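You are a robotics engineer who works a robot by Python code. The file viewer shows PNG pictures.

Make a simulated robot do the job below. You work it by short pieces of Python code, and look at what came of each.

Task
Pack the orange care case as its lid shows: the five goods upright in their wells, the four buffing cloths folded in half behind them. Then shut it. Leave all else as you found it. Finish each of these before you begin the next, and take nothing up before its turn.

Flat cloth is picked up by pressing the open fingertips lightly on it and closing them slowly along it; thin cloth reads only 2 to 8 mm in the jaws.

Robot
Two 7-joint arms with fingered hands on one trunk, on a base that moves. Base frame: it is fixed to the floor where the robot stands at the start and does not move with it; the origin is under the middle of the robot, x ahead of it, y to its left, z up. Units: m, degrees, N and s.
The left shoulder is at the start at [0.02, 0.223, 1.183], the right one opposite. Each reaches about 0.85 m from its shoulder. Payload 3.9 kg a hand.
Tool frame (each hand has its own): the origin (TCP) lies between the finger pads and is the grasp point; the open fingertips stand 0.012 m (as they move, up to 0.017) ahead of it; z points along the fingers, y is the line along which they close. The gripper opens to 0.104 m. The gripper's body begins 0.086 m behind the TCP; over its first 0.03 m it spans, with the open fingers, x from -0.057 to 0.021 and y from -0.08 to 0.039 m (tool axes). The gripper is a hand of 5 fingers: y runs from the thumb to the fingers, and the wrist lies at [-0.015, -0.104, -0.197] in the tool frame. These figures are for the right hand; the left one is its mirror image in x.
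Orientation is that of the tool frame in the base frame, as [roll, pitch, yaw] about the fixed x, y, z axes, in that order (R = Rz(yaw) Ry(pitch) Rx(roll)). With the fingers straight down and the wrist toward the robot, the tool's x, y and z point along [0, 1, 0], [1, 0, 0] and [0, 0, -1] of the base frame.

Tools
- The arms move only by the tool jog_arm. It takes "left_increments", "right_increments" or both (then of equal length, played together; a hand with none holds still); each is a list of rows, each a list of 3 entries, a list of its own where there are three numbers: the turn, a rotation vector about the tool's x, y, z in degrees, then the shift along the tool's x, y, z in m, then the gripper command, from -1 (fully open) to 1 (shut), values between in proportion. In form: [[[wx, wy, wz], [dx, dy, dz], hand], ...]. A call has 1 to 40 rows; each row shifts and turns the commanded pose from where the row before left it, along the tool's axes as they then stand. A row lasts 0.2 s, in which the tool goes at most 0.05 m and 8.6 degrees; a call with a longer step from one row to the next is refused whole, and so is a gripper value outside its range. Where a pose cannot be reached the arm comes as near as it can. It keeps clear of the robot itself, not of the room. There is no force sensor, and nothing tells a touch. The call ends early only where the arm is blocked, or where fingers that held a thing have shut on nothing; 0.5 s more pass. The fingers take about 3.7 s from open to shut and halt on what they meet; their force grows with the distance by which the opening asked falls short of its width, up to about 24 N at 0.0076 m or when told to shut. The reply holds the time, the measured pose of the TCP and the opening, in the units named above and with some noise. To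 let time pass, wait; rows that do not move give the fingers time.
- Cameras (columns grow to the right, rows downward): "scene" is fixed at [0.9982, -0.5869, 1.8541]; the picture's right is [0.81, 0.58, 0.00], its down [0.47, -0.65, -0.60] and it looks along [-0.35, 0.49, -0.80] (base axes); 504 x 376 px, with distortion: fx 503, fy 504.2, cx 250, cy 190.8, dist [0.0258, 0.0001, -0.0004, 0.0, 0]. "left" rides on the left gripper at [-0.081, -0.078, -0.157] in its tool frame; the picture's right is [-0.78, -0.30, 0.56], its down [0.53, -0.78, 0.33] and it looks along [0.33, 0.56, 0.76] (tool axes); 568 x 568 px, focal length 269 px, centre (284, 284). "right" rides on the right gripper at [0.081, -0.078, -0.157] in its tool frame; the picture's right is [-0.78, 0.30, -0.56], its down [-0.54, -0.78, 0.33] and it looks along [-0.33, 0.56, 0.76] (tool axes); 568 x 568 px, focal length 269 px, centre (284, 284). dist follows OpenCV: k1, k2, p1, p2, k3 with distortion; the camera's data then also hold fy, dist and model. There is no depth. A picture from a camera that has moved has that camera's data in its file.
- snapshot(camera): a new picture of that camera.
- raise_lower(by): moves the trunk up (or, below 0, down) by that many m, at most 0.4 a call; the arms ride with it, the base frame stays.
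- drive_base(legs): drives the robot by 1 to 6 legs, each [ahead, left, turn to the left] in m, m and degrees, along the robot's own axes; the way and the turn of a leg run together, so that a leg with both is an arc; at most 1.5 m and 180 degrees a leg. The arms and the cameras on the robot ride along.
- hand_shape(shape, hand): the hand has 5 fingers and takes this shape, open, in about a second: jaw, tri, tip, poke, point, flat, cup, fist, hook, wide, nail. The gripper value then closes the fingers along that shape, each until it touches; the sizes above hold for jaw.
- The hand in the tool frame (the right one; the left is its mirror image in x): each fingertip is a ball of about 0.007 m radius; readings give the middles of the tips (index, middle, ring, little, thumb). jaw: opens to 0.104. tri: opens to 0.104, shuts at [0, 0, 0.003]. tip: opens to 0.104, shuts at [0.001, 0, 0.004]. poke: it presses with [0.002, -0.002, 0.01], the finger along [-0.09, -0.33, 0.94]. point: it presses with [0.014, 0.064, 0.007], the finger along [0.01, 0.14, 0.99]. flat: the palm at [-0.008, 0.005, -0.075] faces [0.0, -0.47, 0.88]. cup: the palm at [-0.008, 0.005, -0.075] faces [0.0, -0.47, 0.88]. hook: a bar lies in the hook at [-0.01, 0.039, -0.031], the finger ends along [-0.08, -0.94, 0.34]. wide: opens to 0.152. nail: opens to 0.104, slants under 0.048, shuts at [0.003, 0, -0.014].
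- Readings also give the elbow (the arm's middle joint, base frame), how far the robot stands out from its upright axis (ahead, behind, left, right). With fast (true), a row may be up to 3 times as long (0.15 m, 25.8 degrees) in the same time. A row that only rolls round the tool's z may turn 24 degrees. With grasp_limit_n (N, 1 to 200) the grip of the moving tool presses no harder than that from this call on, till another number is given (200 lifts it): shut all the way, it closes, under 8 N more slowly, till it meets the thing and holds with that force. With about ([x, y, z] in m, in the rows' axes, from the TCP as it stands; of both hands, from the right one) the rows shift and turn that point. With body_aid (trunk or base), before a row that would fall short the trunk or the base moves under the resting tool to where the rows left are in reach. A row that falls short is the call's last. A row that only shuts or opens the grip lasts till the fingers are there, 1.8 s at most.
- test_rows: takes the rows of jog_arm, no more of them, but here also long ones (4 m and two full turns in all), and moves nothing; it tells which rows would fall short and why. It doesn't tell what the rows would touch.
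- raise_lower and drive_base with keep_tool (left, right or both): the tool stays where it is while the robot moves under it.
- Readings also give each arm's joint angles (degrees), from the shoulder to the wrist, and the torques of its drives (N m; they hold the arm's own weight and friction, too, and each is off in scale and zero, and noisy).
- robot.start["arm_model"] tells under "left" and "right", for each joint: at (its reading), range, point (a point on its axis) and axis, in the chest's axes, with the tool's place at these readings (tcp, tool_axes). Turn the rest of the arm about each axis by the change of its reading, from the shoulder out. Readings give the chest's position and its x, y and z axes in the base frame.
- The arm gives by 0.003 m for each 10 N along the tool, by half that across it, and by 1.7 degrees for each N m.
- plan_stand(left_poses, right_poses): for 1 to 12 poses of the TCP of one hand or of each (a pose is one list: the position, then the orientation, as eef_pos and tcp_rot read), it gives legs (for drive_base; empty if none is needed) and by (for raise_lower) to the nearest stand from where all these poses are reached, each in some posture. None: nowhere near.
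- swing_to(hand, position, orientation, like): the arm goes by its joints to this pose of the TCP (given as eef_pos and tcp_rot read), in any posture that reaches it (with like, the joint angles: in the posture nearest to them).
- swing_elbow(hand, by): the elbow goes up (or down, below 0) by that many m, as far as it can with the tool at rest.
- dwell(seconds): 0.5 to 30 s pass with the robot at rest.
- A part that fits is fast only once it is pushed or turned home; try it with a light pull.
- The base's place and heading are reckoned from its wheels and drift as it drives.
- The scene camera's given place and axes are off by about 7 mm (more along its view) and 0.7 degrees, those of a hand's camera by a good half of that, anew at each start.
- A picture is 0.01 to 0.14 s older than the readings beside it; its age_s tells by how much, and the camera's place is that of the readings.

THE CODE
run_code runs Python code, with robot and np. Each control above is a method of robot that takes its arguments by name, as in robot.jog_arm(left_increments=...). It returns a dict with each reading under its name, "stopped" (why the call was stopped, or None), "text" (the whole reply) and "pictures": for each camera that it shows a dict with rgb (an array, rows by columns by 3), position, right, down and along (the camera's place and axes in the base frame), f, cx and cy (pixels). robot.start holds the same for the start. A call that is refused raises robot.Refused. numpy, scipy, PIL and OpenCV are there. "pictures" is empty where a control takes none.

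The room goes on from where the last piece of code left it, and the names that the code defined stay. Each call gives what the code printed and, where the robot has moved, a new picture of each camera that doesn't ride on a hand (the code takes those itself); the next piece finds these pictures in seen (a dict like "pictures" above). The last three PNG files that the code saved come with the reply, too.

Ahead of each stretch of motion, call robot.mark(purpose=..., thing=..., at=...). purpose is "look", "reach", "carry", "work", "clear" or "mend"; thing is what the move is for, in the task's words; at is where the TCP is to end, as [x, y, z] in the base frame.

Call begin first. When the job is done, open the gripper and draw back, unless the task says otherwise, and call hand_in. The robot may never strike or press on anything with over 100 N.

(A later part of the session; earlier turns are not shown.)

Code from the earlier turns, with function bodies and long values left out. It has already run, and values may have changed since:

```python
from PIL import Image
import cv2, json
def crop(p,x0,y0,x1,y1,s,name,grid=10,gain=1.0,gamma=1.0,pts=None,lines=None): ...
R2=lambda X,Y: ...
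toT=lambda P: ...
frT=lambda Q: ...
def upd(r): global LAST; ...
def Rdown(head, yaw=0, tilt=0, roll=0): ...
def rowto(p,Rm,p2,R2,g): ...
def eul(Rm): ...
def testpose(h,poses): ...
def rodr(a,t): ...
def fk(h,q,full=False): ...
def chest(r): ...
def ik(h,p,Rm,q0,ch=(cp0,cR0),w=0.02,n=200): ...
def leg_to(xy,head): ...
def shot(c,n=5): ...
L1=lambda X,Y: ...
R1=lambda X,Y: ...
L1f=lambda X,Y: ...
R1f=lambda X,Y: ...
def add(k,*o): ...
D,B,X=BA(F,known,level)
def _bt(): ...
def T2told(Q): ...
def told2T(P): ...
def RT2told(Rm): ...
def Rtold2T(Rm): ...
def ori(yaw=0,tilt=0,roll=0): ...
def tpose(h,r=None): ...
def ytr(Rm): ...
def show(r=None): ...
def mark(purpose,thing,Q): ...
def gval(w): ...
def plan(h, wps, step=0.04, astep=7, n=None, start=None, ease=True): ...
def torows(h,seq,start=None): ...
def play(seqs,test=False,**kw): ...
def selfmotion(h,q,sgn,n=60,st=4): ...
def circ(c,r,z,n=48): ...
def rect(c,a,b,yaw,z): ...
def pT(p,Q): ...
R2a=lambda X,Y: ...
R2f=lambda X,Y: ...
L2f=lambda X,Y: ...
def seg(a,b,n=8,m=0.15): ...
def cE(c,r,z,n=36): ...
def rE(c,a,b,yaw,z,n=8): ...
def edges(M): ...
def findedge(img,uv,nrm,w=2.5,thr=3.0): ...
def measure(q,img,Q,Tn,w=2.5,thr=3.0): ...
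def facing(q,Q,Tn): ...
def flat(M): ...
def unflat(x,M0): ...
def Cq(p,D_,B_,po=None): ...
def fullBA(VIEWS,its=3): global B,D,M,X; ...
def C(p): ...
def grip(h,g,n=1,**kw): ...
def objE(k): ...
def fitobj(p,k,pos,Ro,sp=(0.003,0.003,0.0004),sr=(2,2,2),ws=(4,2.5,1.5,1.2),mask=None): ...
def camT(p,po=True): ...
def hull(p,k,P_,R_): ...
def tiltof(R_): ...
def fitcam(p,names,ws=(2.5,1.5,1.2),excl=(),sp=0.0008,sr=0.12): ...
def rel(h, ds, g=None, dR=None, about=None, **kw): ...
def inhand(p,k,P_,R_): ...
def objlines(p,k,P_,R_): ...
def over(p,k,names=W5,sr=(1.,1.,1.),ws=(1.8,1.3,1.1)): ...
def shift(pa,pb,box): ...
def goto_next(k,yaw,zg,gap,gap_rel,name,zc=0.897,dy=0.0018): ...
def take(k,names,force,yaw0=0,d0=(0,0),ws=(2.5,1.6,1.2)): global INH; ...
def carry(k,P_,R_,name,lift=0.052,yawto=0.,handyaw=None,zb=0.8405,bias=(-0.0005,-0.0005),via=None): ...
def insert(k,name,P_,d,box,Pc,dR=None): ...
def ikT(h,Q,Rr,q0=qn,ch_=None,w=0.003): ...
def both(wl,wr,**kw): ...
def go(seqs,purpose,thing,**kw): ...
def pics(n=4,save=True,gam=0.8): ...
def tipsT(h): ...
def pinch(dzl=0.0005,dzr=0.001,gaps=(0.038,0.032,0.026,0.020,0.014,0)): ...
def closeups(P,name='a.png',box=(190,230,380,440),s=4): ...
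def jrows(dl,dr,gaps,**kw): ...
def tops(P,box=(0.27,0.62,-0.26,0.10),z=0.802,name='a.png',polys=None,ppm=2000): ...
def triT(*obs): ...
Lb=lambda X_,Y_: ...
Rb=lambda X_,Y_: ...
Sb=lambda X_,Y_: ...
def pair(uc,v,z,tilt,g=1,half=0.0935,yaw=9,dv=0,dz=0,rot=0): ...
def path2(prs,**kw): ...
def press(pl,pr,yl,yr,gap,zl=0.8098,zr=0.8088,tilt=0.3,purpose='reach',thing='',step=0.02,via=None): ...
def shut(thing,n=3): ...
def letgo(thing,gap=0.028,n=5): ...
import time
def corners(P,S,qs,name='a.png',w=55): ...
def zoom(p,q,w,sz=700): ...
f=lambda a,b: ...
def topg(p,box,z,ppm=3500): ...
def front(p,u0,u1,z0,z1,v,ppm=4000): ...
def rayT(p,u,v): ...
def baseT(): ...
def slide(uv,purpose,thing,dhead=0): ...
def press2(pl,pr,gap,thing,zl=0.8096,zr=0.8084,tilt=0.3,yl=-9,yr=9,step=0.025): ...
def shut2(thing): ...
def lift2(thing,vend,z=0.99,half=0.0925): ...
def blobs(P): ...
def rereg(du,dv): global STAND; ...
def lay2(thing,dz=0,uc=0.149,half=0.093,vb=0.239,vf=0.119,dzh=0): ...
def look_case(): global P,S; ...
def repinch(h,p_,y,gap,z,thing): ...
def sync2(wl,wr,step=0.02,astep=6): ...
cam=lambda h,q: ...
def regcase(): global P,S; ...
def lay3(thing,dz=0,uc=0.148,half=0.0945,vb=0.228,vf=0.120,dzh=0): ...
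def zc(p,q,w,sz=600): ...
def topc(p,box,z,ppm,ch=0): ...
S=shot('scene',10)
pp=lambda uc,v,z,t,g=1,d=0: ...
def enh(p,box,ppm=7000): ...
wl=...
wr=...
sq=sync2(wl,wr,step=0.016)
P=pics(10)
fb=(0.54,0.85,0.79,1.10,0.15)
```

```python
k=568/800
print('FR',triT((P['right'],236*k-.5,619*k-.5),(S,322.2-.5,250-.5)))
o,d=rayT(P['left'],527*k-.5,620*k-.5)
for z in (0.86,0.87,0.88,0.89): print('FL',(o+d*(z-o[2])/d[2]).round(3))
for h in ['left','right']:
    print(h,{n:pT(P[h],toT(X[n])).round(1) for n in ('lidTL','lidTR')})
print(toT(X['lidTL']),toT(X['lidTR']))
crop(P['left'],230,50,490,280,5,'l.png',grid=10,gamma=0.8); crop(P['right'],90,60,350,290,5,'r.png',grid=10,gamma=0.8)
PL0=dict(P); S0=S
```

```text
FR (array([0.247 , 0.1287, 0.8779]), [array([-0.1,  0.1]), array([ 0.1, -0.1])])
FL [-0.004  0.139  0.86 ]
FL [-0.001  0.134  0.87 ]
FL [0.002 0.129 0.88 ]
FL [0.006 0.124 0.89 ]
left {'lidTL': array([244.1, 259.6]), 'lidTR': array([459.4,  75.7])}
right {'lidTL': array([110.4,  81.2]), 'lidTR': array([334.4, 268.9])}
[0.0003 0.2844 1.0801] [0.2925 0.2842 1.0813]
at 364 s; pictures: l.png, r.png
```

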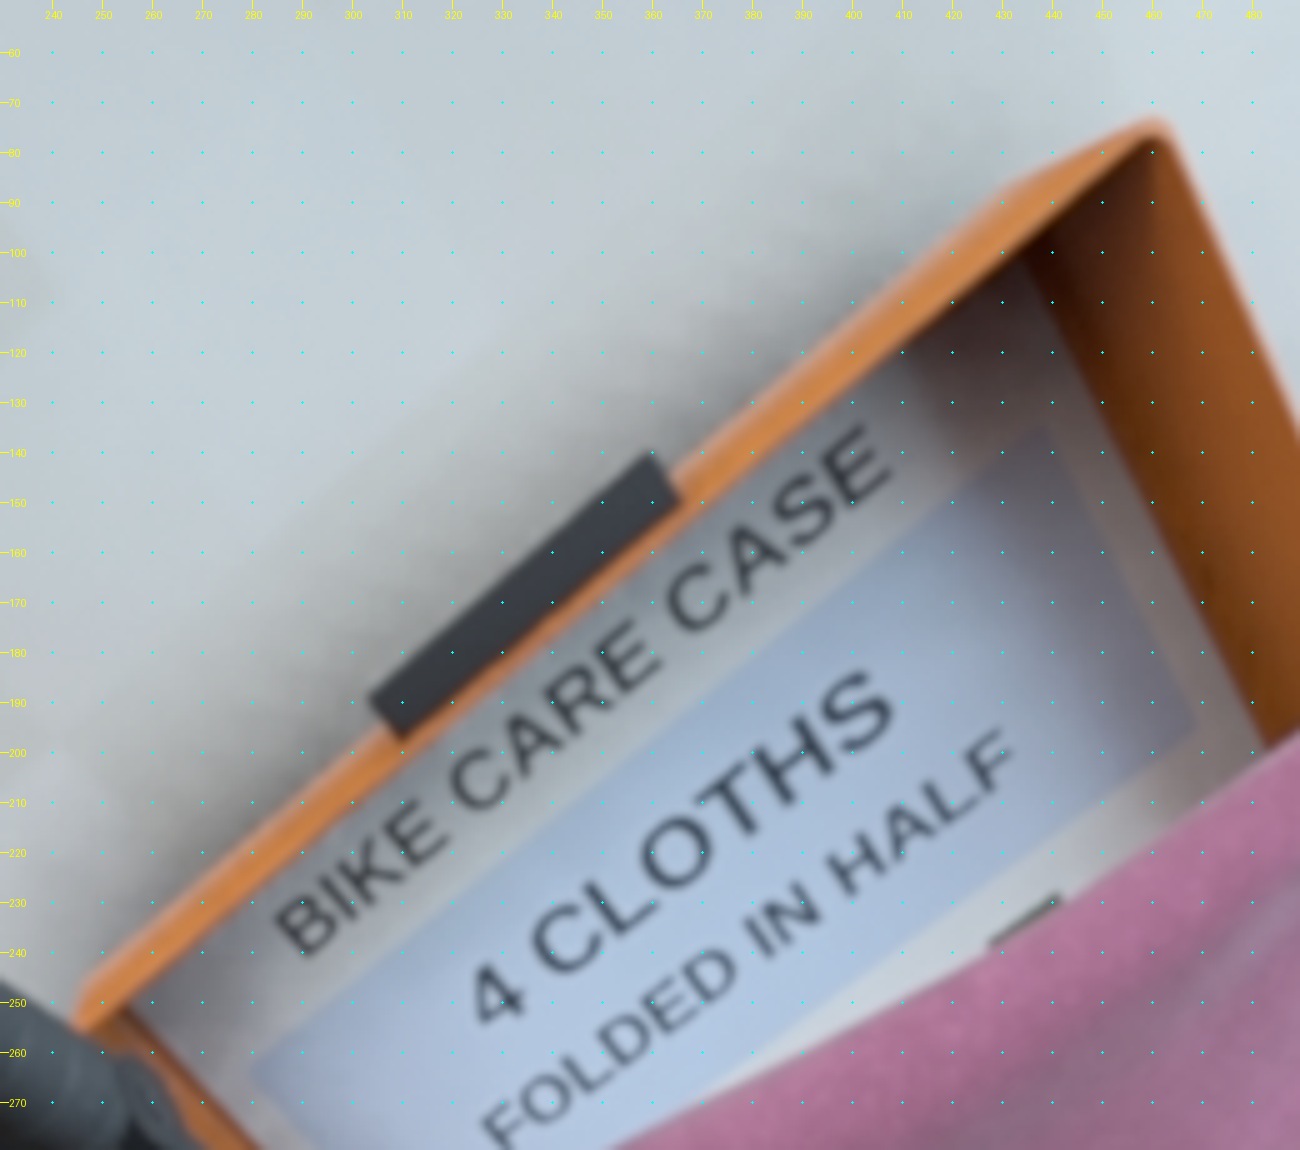

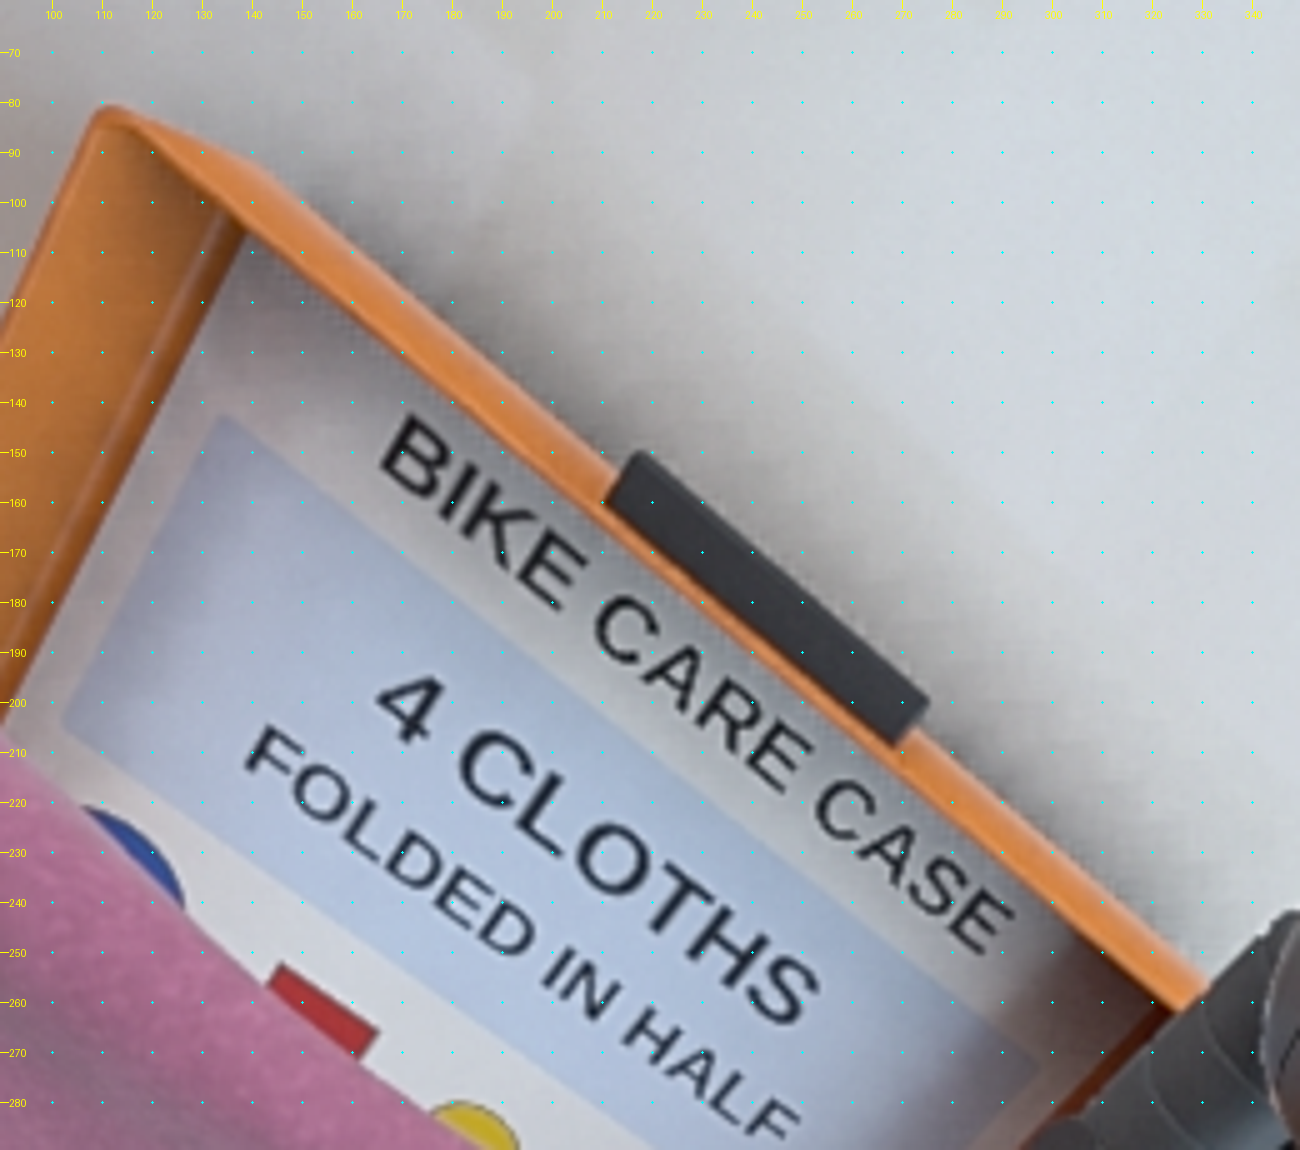

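```python
def pk(v,z,t,g=1,uc=0.155,half=0.1035,dv=0,dz=0): return pair(uc,v,z,t,g=g,half=half,yaw=6.5,dv=dv,dz=dz)
A_=path2([pk(0.175,1.068,25,uc=0.149),pk(0.214,1.045,25),pk(0.220,1.026,25)],step=0.014)
print([round(float(np.linalg.norm(cam('left',a)-cam('right',b))),3) for a,b in zip(A_['left'],A_['right'])])
go(A_,'carry','pink cloth')
time.sleep(2.0); P=pics(8,False); S=shot('scene',10)
Image.fromarray(np.hstack([cv2.resize(P[h]['rgb'],(800,800),interpolation=cv2.INTER_CUBIC) for h in ['left','right']])).save('a.png')
tops(P,(-0.04,0.34,0.05,0.28),0.826,'tt.png',polys=[[(0,0.077),(0.293,0.077),(0.293,0.246),(0,0.246)]])
crop(S,240,110,420,290,6,'b.png',grid=10,gamma=0.75)
```

```text
[0.076, 0.076, 0.077, 0.077, 0.077, 0.077, 0.077, 0.077, 0.077, 0.077, 0.077]
left [0.0518 0.2202 1.0261] ytr [-6.56 25.    0.1 ] gap 0.0007 q [84.3, 24.8, -79.9, 68.0, 35.4, -47.1, 53.6]
right [0.2592 0.2206 1.0262] ytr [ 6.24 25.    0.2 ] gap 0.0 q [85.0, 20.3, -81.0, 65.1, 34.8, -47.4, 55.3]
t 366.7 stopped None {"left joints allow a turn about the tool's z of": [20.0, -80.0], "right joints allow a turn about the tool's z of": [70.0, -20.0]}
at 368 s; pictures: scene, a.png, tt.png, b.png
```

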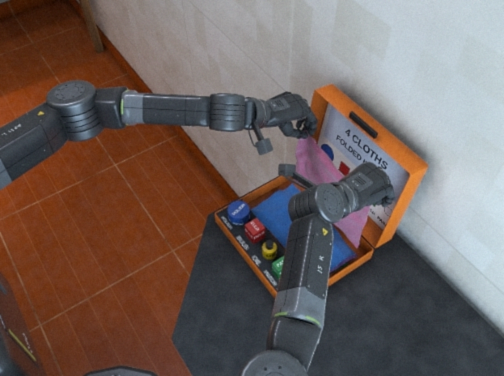

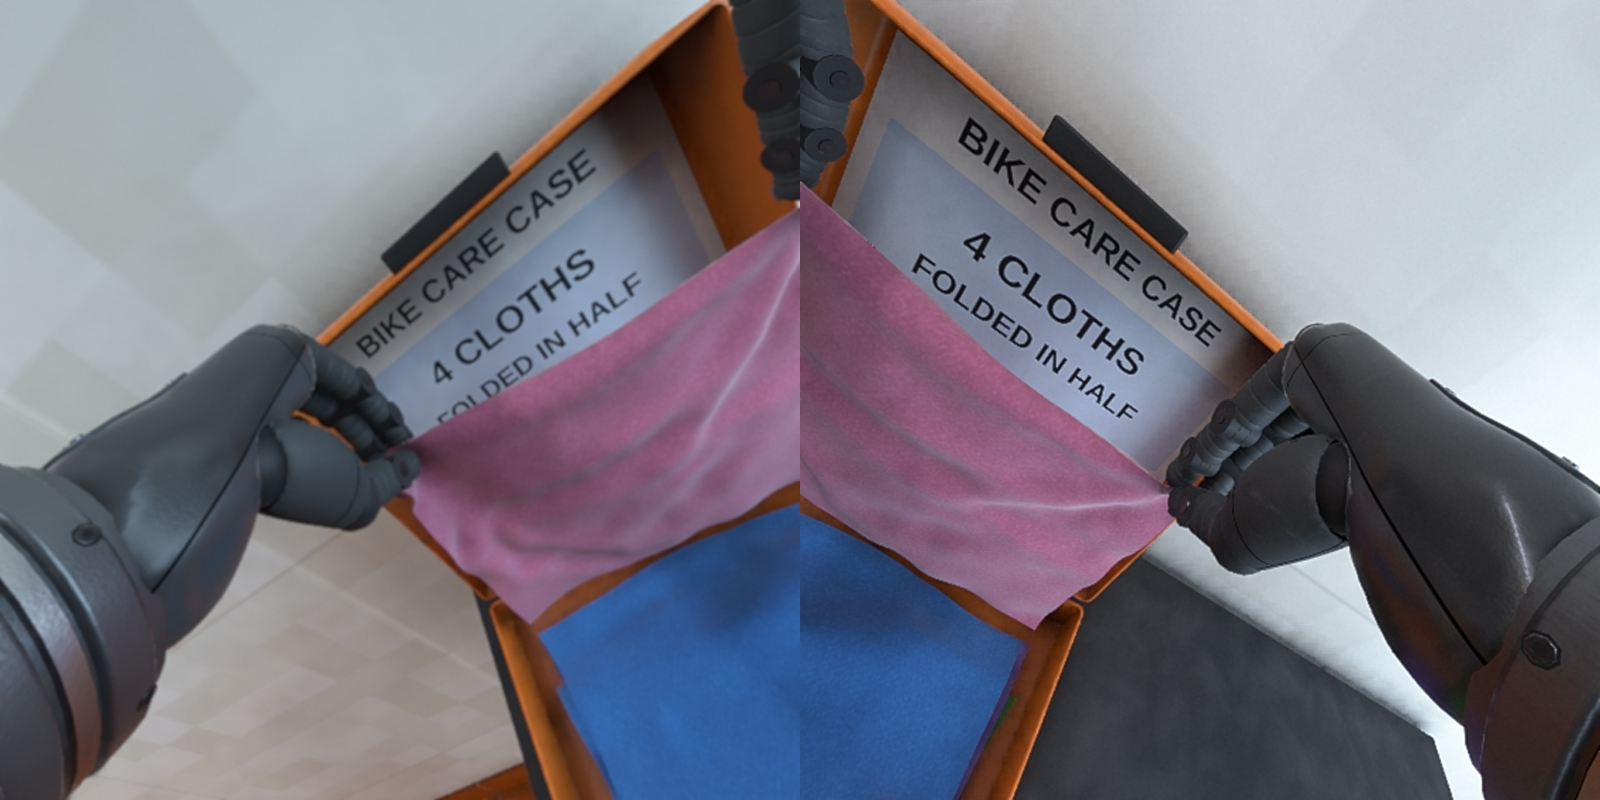

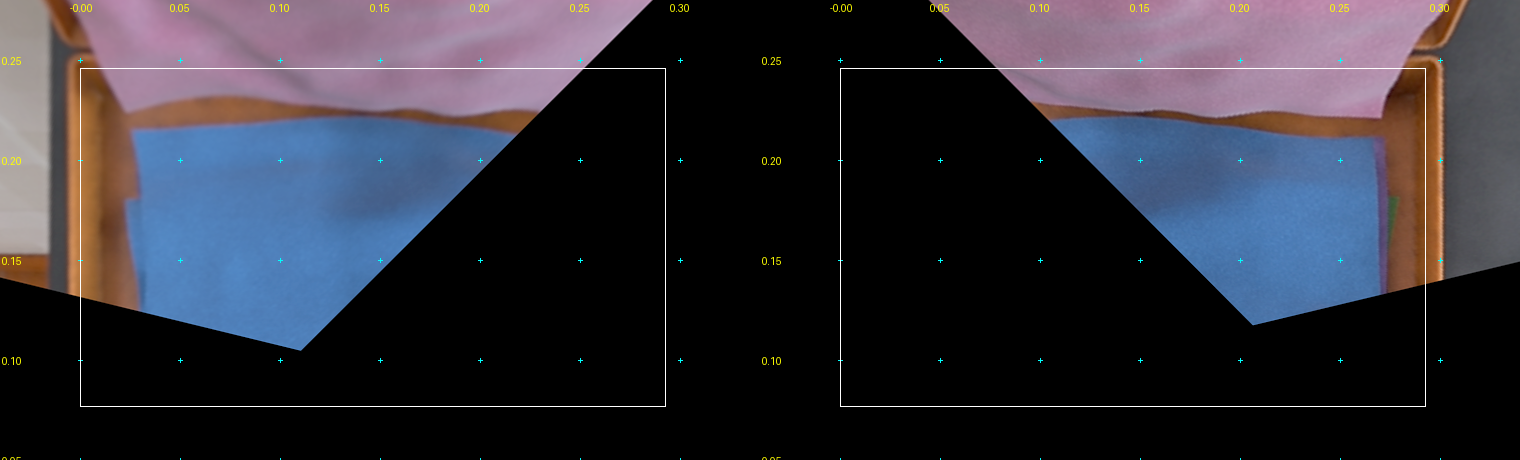

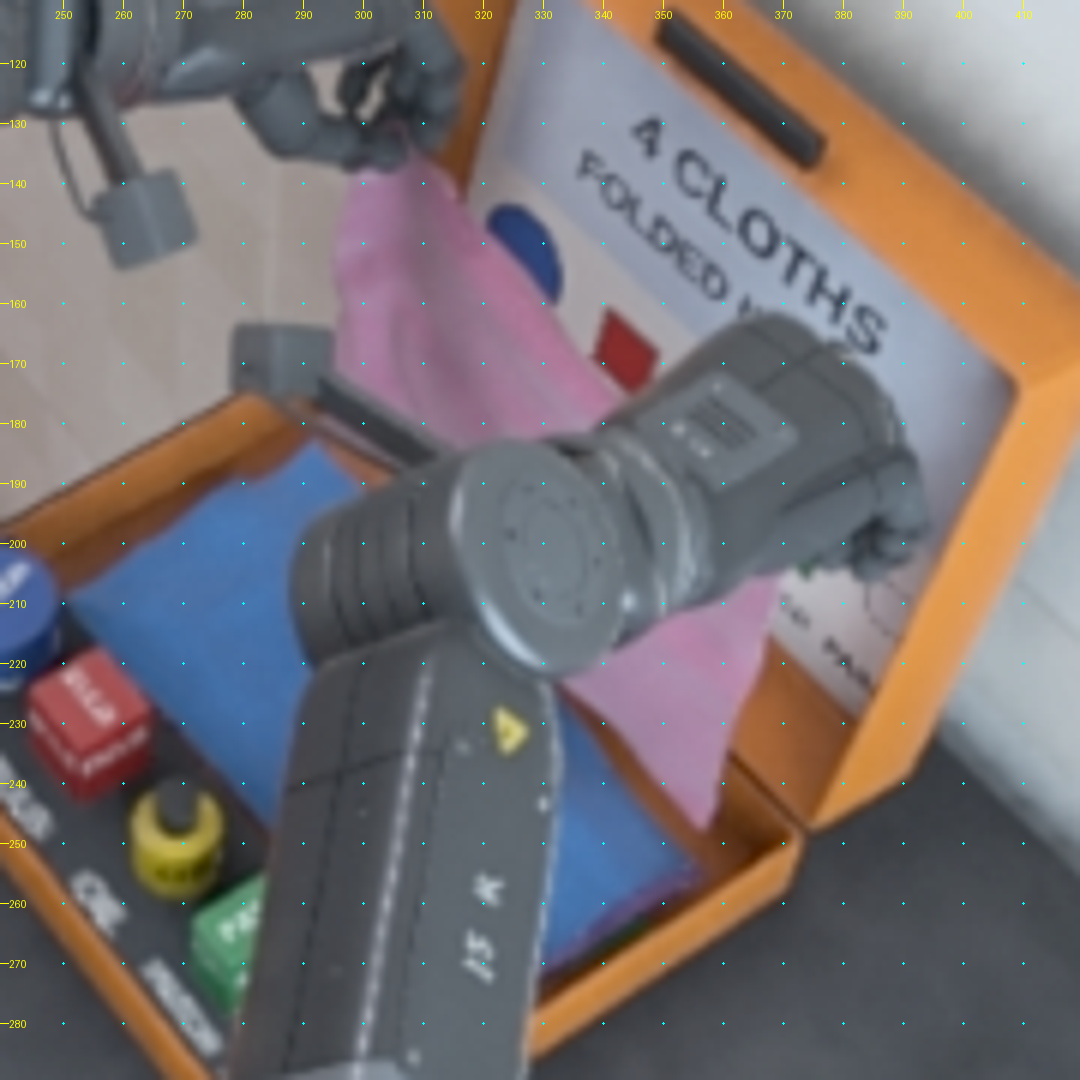

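```python
B_=path2([pk(0.218,1.011,25),pk(0.203,0.992,24.5),pk(0.15,0.941,23.5),pk(0.098,0.893,22)],step=0.014)
go(B_,'work','pink cloth')
time.sleep(1.0); P=pics(8,False); S=shot('scene',10)
Image.fromarray(np.hstack([cv2.resize(P[h]['rgb'],(800,800),interpolation=cv2.INTER_CUBIC) for h in ['left','right']])).save('a.png')
tops(P,(-0.04,0.34,0.05,0.28),0.822,'tt.png',polys=[[(0,0.077),(0.293,0.077),(0.293,0.246),(0,0.246)]])
crop(S,220,130,400,310,6,'b.png',grid=10,gamma=0.75)
```

```text
left [0.0521 0.0976 0.8927] ytr [-6.36 22.2  -0.1 ] gap 0.0007 q [67.6, 36.0, -82.6, 95.0, 13.8, -55.6, 74.0]
right [0.2592 0.0975 0.8922] ytr [ 6.64 22.   -0.3 ] gap 0.0 q [69.0, 31.5, -84.2, 92.8, 13.9, -56.8, 74.6]
t 371.4 stopped None {"left joints allow a turn about the tool's z of": [40.0, -160.0], "right joints allow a turn about the tool's z of": [150.0, -50.0]}
at 373 s; pictures: scene, a.png, tt.png, b.png
```

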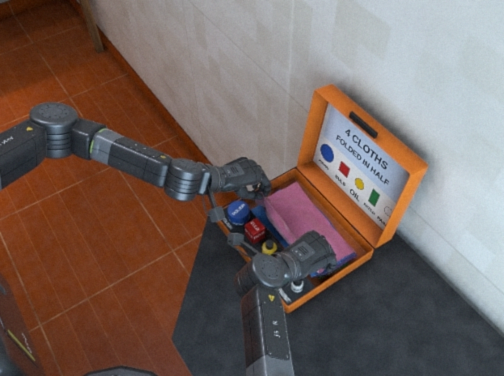

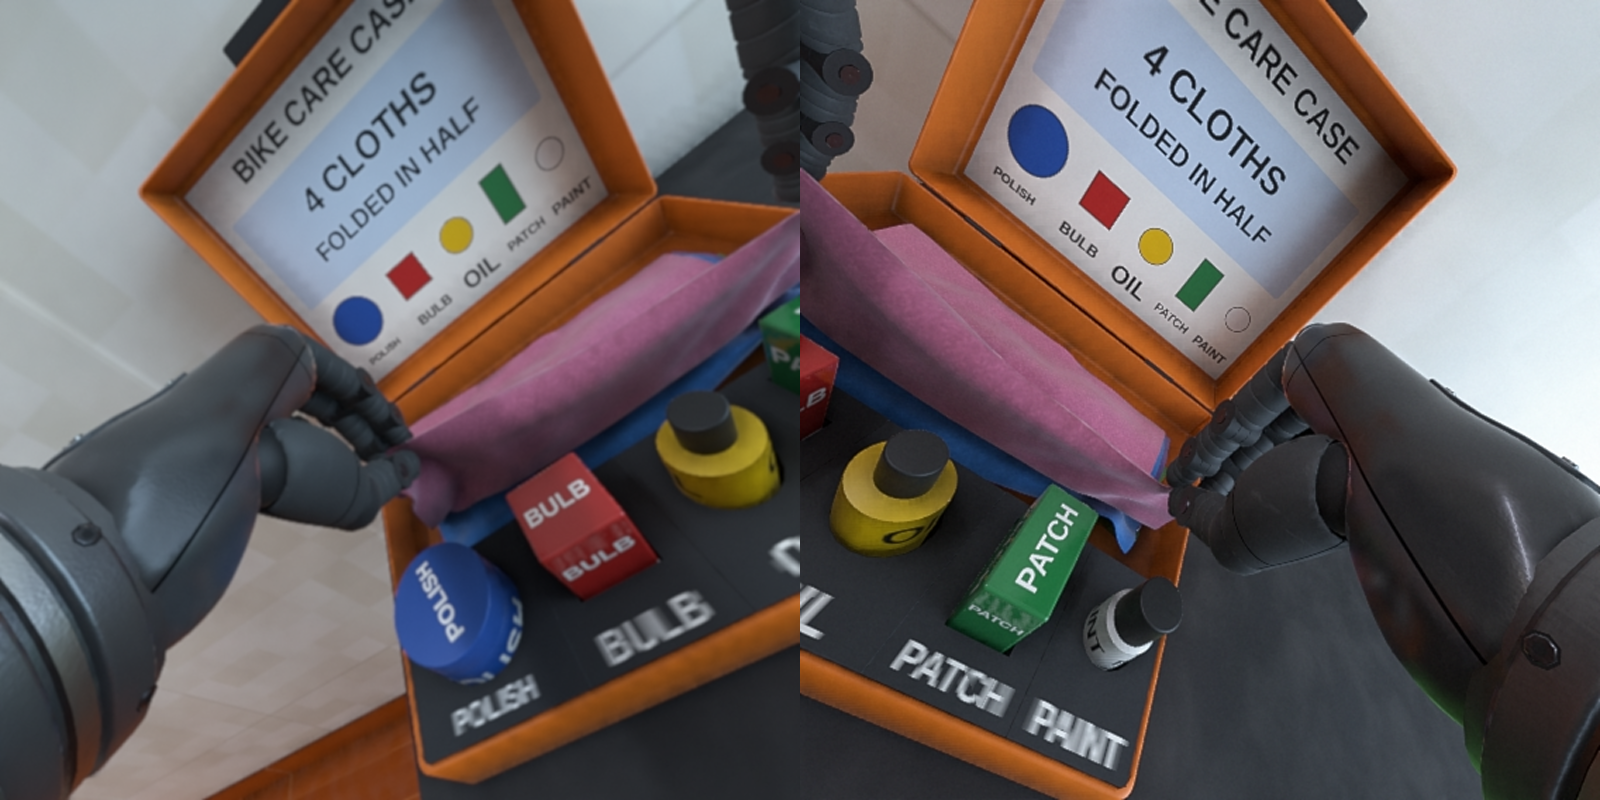

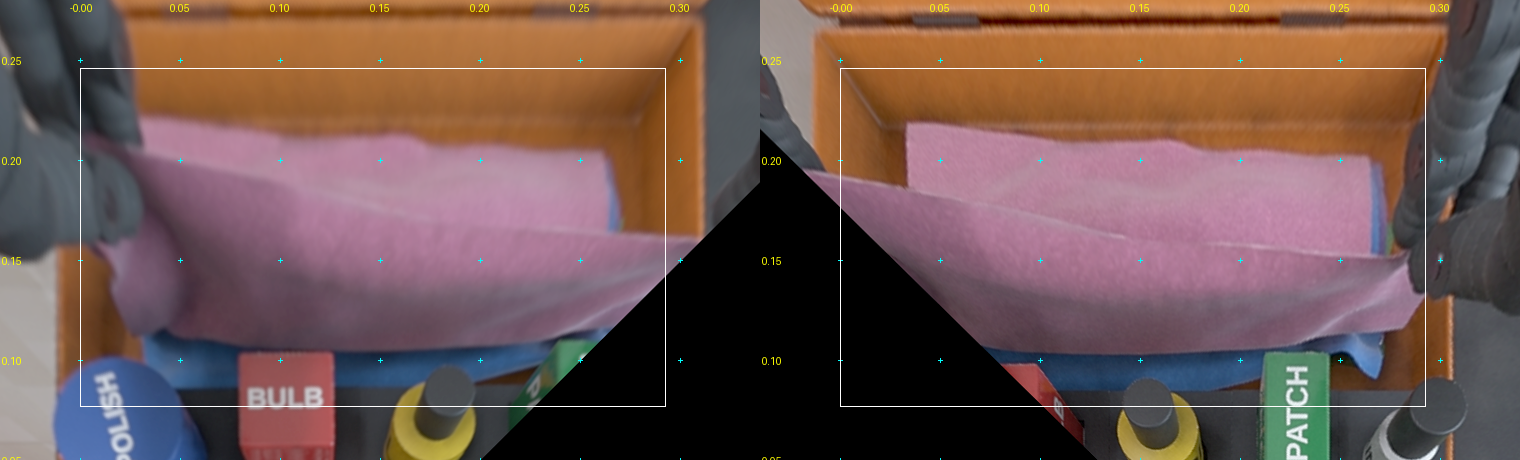

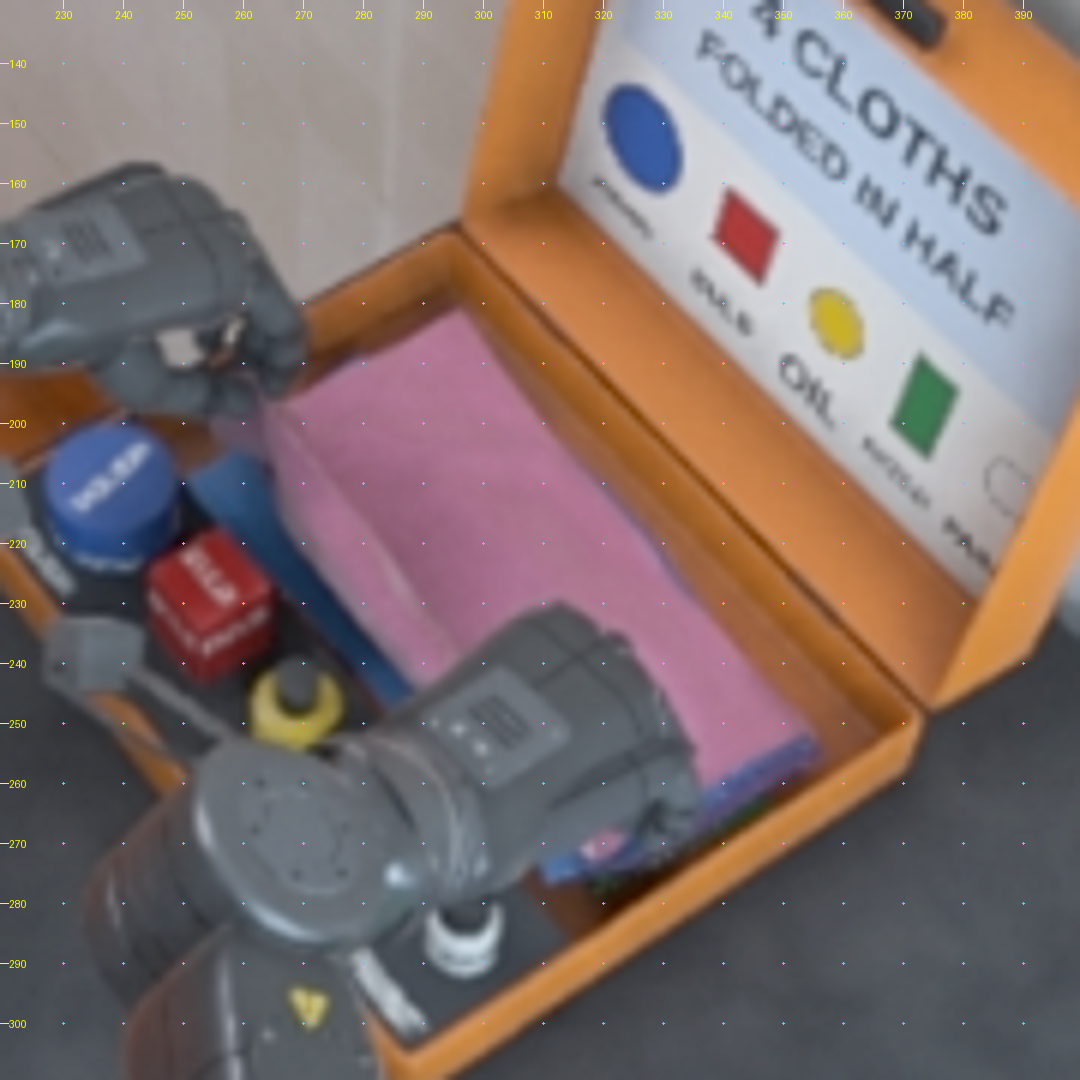

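```python
print('FRb',triT((P['left'],671*k-.5,252*k-.5),(P['right'],367*k-.5,436*k-.5),(S,220+810/6-.5,130+733/6-.5)))
print('FLb',triT((P['right'],112*k-.5,224*k-.5),(S,220+457/6-.5,130+308/6-.5)))
C_=path2([pk(0.13,0.890,24,dv=-0.002,uc=0.154),pk(0.17,0.884,27,dv=-0.004,uc=0.154),pk(0.194,0.874,29,dv=-0.005,uc=0.153),pk(0.196,0.864,29,dv=-0.005,uc=0.153)],step=0.012)
go(C_,'work','pink cloth')
time.sleep(1.0); P=pics(8,False); S=shot('scene',10)
Image.fromarray(np.hstack([cv2.resize(P[h]['rgb'],(800,800),interpolation=cv2.INTER_CUBIC) for h in ['left','right']])).save('a.png')
tops(P,(-0.04,0.34,0.05,0.28),0.822,'tt.png',polys=[[(0,0.077),(0.293,0.077),(0.293,0.246),(0,0.246)]])
crop(S,220,130,400,310,6,'b.png',grid=10,gamma=0.75)
```

```text
FRb (array([0.2706, 0.2148, 0.812 ]), [array([-1. ,  0.5]), array([ 0.6, -1.7]), array([-0.2,  1.1])])
FLb (array([0.0232, 0.2323, 0.812 ]), [array([-1.5, -1.4]), array([0.5, 0.4])])
left [0.0492 0.2008 0.8639] ytr [-6.66 28.7   0.  ] gap 0.0007 q [66.4, 24.0, -81.0, 65.0, 5.7, -35.7, 74.8]
right [0.2559 0.1908 0.864 ] ytr [ 6.64 29.1   0.1 ] gap 0.0 q [66.7, 20.5, -82.5, 65.6, 3.4, -38.7, 77.7]
t 379.3 stopped None {"left joints allow a turn about the tool's z of": [80.0, -90.0], "right joints allow a turn about the tool's z of": [80.0, -80.0]}
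at 379 s; pictures: scene, a.png, tt.png, b.png
```

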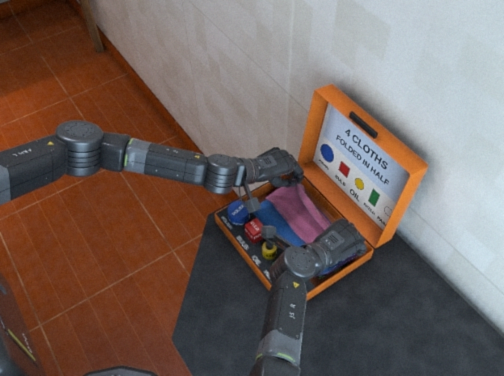

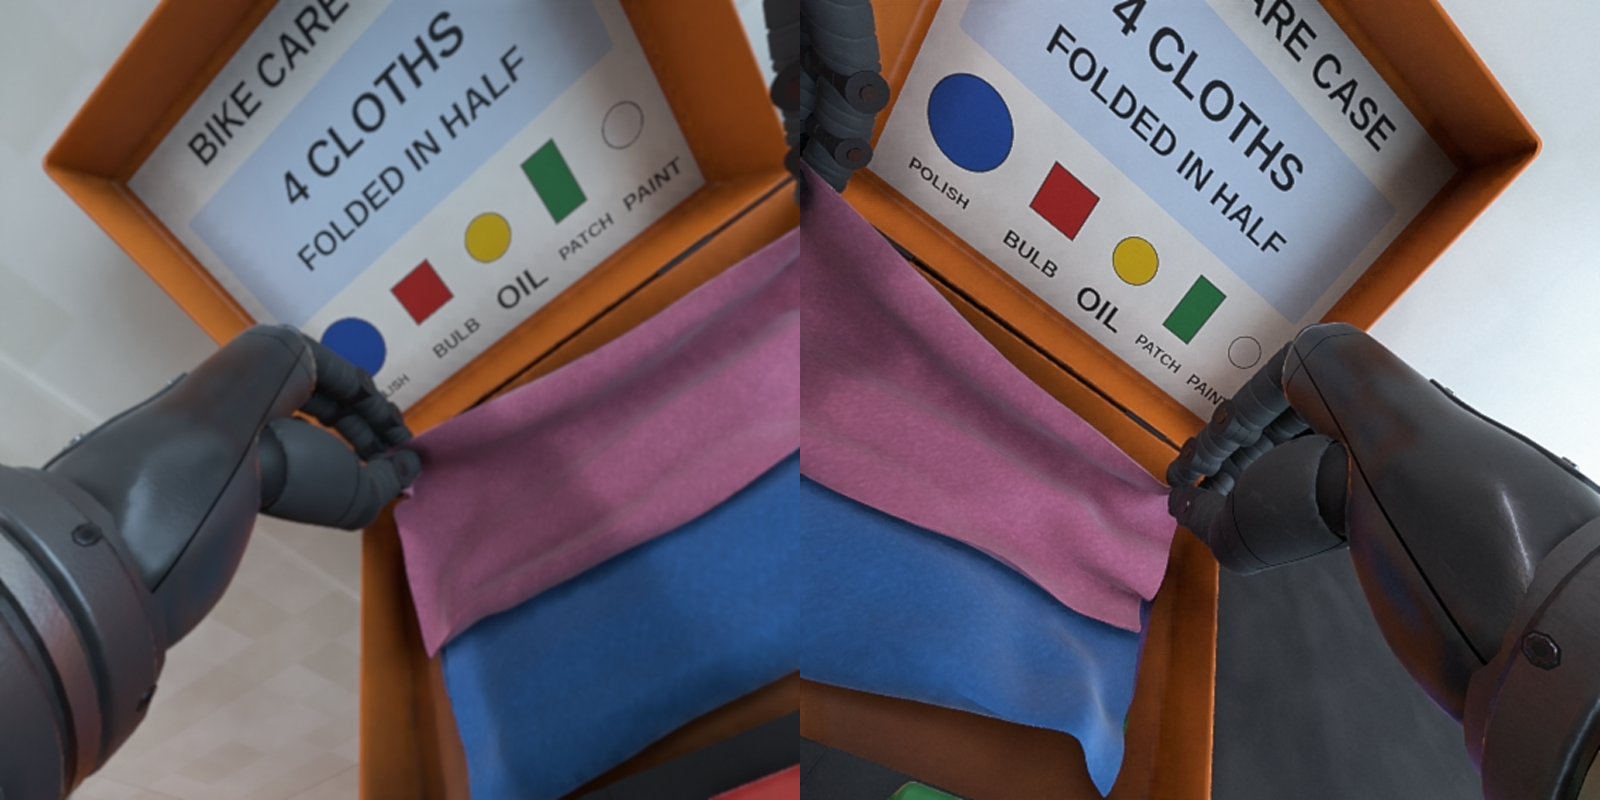

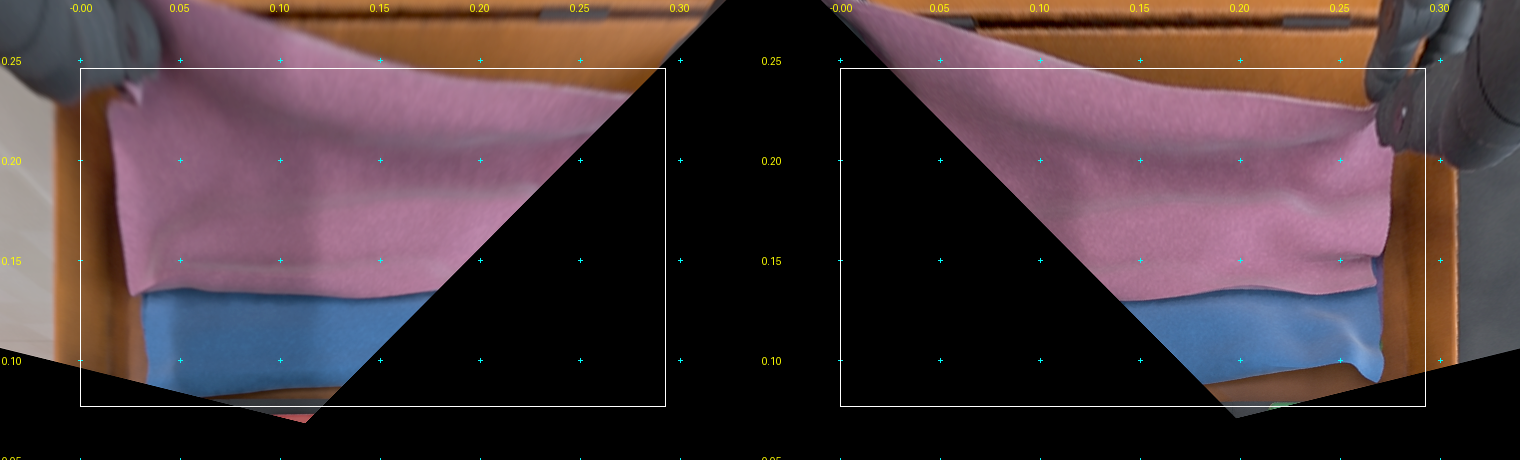

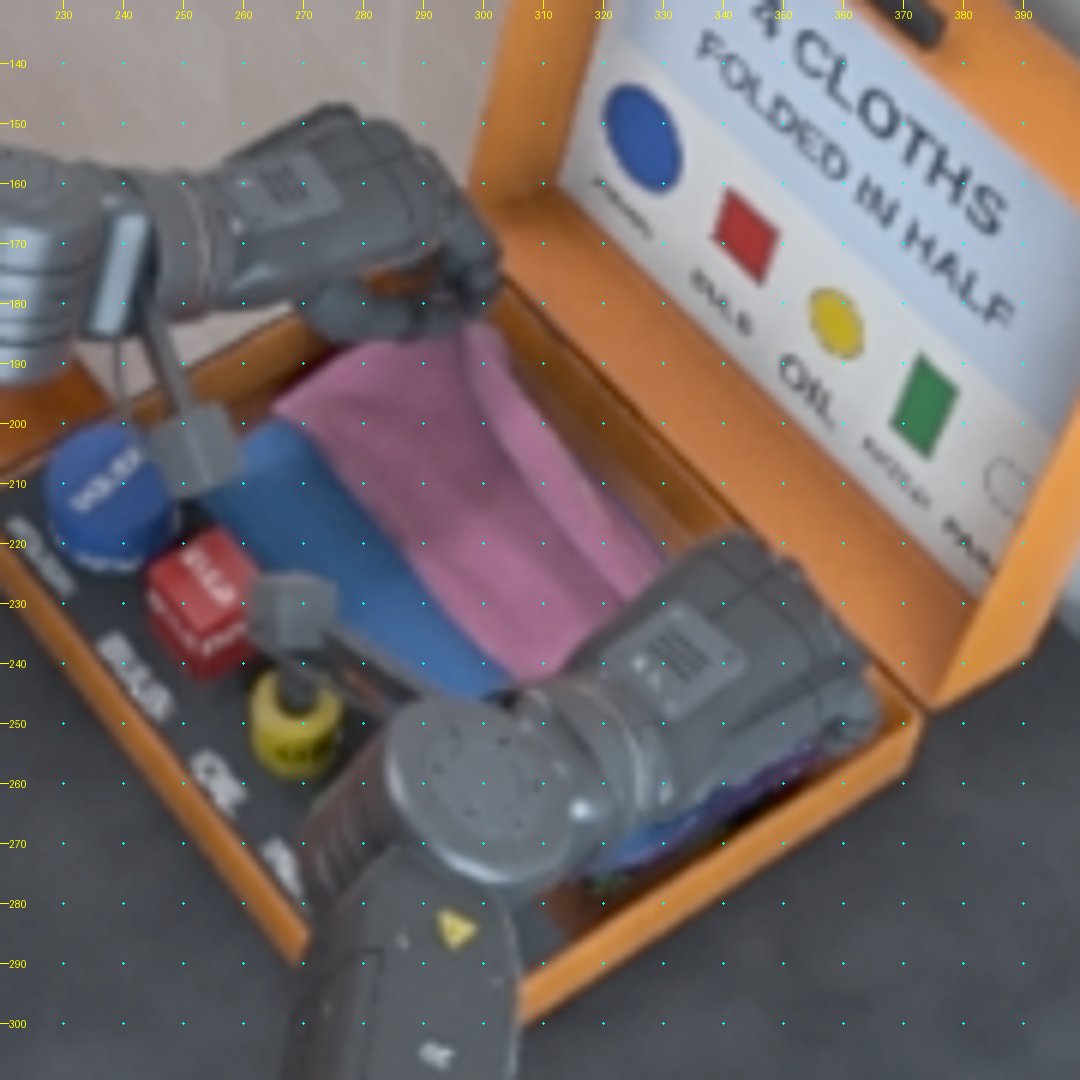

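```python
show()
D_=path2([pk(0.172,0.888,27,dv=-0.005,uc=0.153),pk(0.135,0.912,24,dv=-0.006,uc=0.154,dz=0.005),pk(0.112,0.905,23,dv=-0.007,uc=0.154),pk(0.097,0.888,22,dv=-0.007,uc=0.154)],step=0.013)
go(D_,'mend','pink cloth')
def look3(z=0.82):
    global P,S
    time.sleep(0.8); P=pics(8,False); S=shot('scene',10)
    Image.fromarray(np.hstack([cv2.resize(P[h]['rgb'],(800,800),interpolation=cv2.INTER_CUBIC) for h in ['left','right']])).save('a.png')
    tops(P,(-0.04,0.34,0.05,0.28),z,'tt.png',polys=[[(0,0.077),(0.293,0.077),(0.293,0.246),(0,0.246)]])
    crop(S,220,130,400,310,6,'b.png',grid=10,gamma=0.75)
look3(0.815)
```

```text
left [0.0492 0.2008 0.8639] ytr [-6.66 28.7   0.  ] gap 0.0007 q [66.4, 24.0, -81.0, 65.0, 5.7, -35.7, 74.8]
right [0.2559 0.1908 0.864 ] ytr [ 6.64 29.1   0.1 ] gap 0.0 q [66.7, 20.5, -82.5, 65.6, 3.4, -38.7, 77.7]
t 379.3 stopped None {"left joints allow a turn about the tool's z of": [80.0, -90.0], "right joints allow a turn about the tool's z of": [80.0, -80.0]}
left [0.0505 0.1041 0.8878] ytr [-6.56 21.9   0.1 ] gap 0.0007 q [66.9, 35.3, -81.8, 92.9, 14.1, -54.3, 72.7]
right [0.2582 0.0895 0.8887] ytr [ 6.34 22.1  -0.1 ] gap 0.0 q [67.4, 31.8, -83.4, 94.4, 12.3, -58.2, 75.2]
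t 382.4 stopped None {"left joints allow a turn about the tool's z of": [40.0, -160.0], "right joints allow a turn about the tool's z of": [160.0, -50.0]}
at 383 s; pictures: scene, a.png, tt.png, b.png
```

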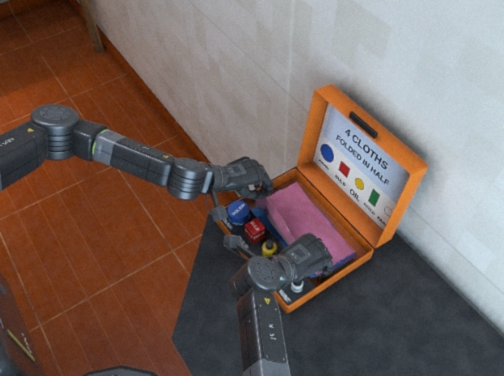

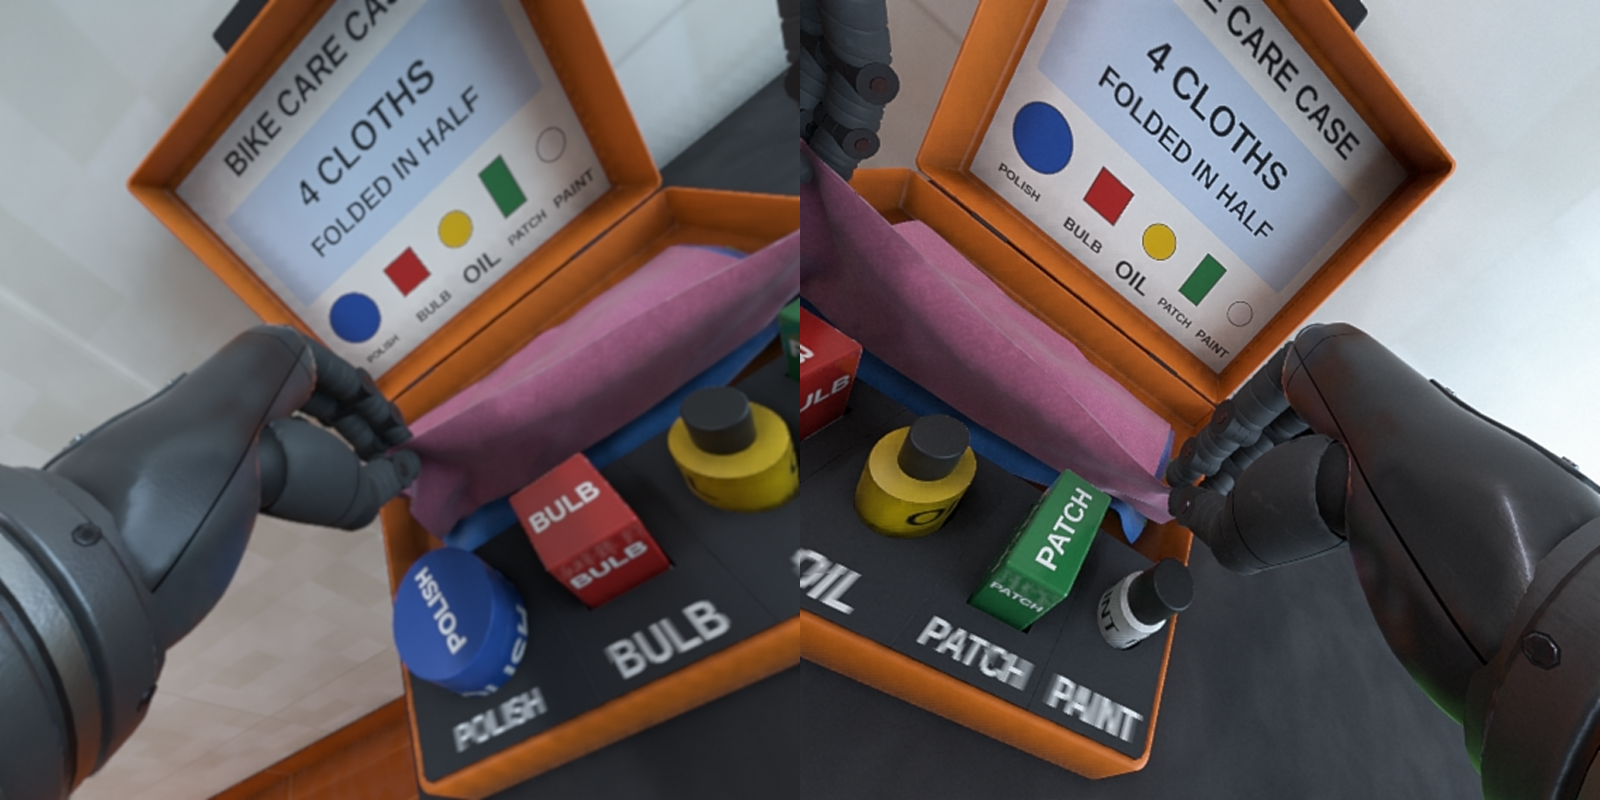

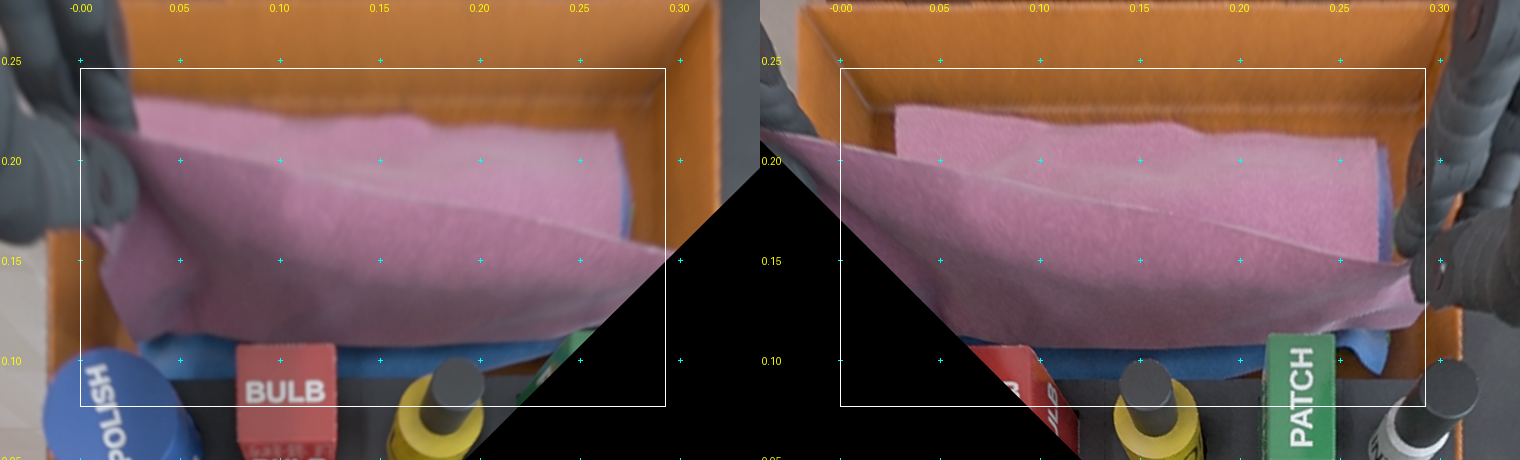

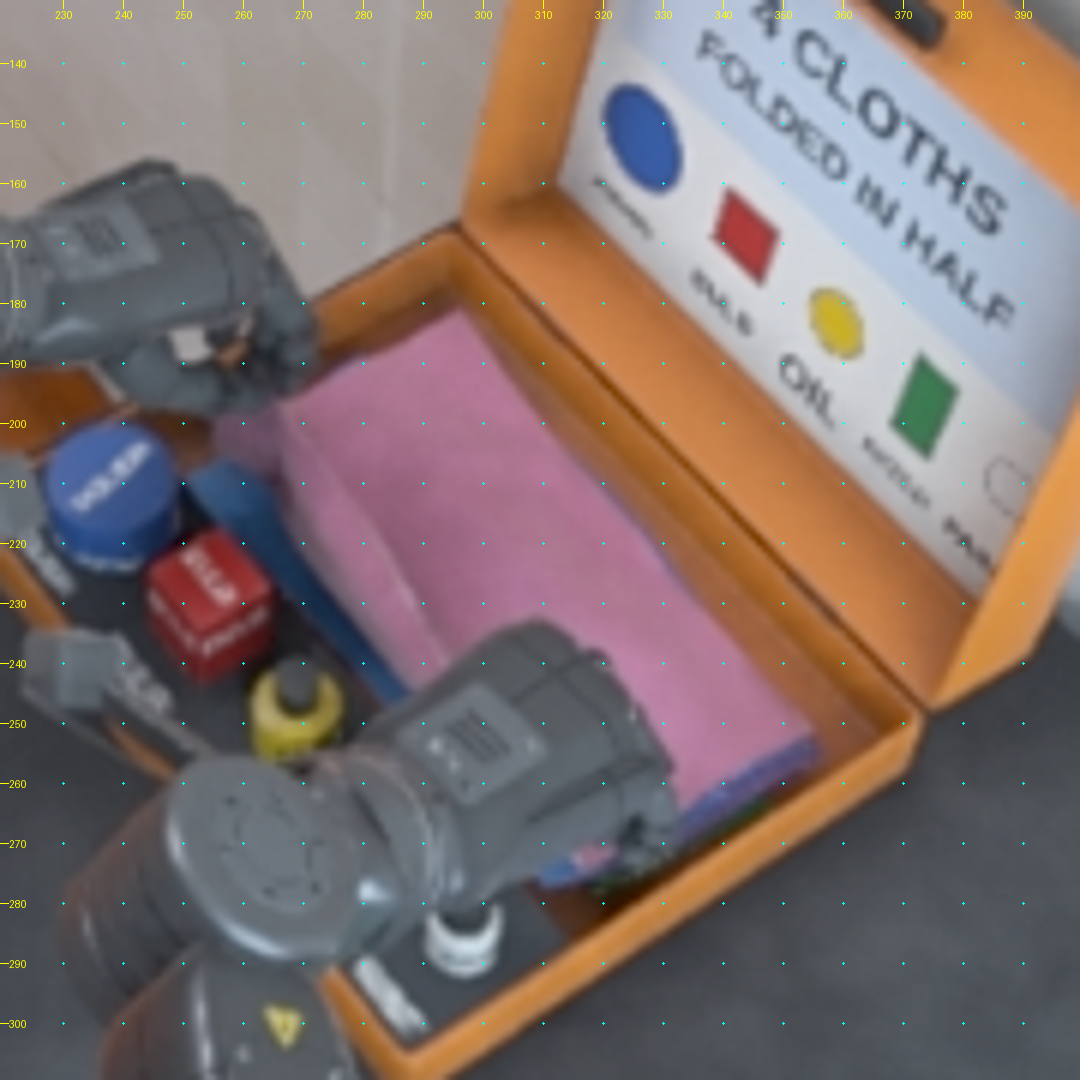

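```python
q=dict(dv=-0.007,uc=0.153)
E_=path2([pk(0.108,0.884,23,**q),pk(0.132,0.879,24.5,**q),pk(0.158,0.868,26.5,**q),pk(0.174,0.856,28,**q),pk(0.178,0.844,28,**q)],step=0.011)
go(E_,'work','pink cloth')
look3(0.822)
```

```text
left [0.0492 0.1852 0.8448] ytr [-6.16 28.3  -0.3 ] gap 0.0007 q [64.0, 25.0, -81.3, 67.4, 2.1, -37.0, 78.3]
right [0.2559 0.1712 0.8435] ytr [ 6.74 27.8   0.4 ] gap 0.0 q [64.0, 21.9, -82.2, 68.7, 1.7, -40.1, 78.7]
t 385.5 stopped None {"left joints allow a turn about the tool's z of": [80.0, -90.0], "right joints allow a turn about the tool's z of": [90.0, -90.0]}
at 386 s; pictures: scene, a.png, tt.png, b.png
```

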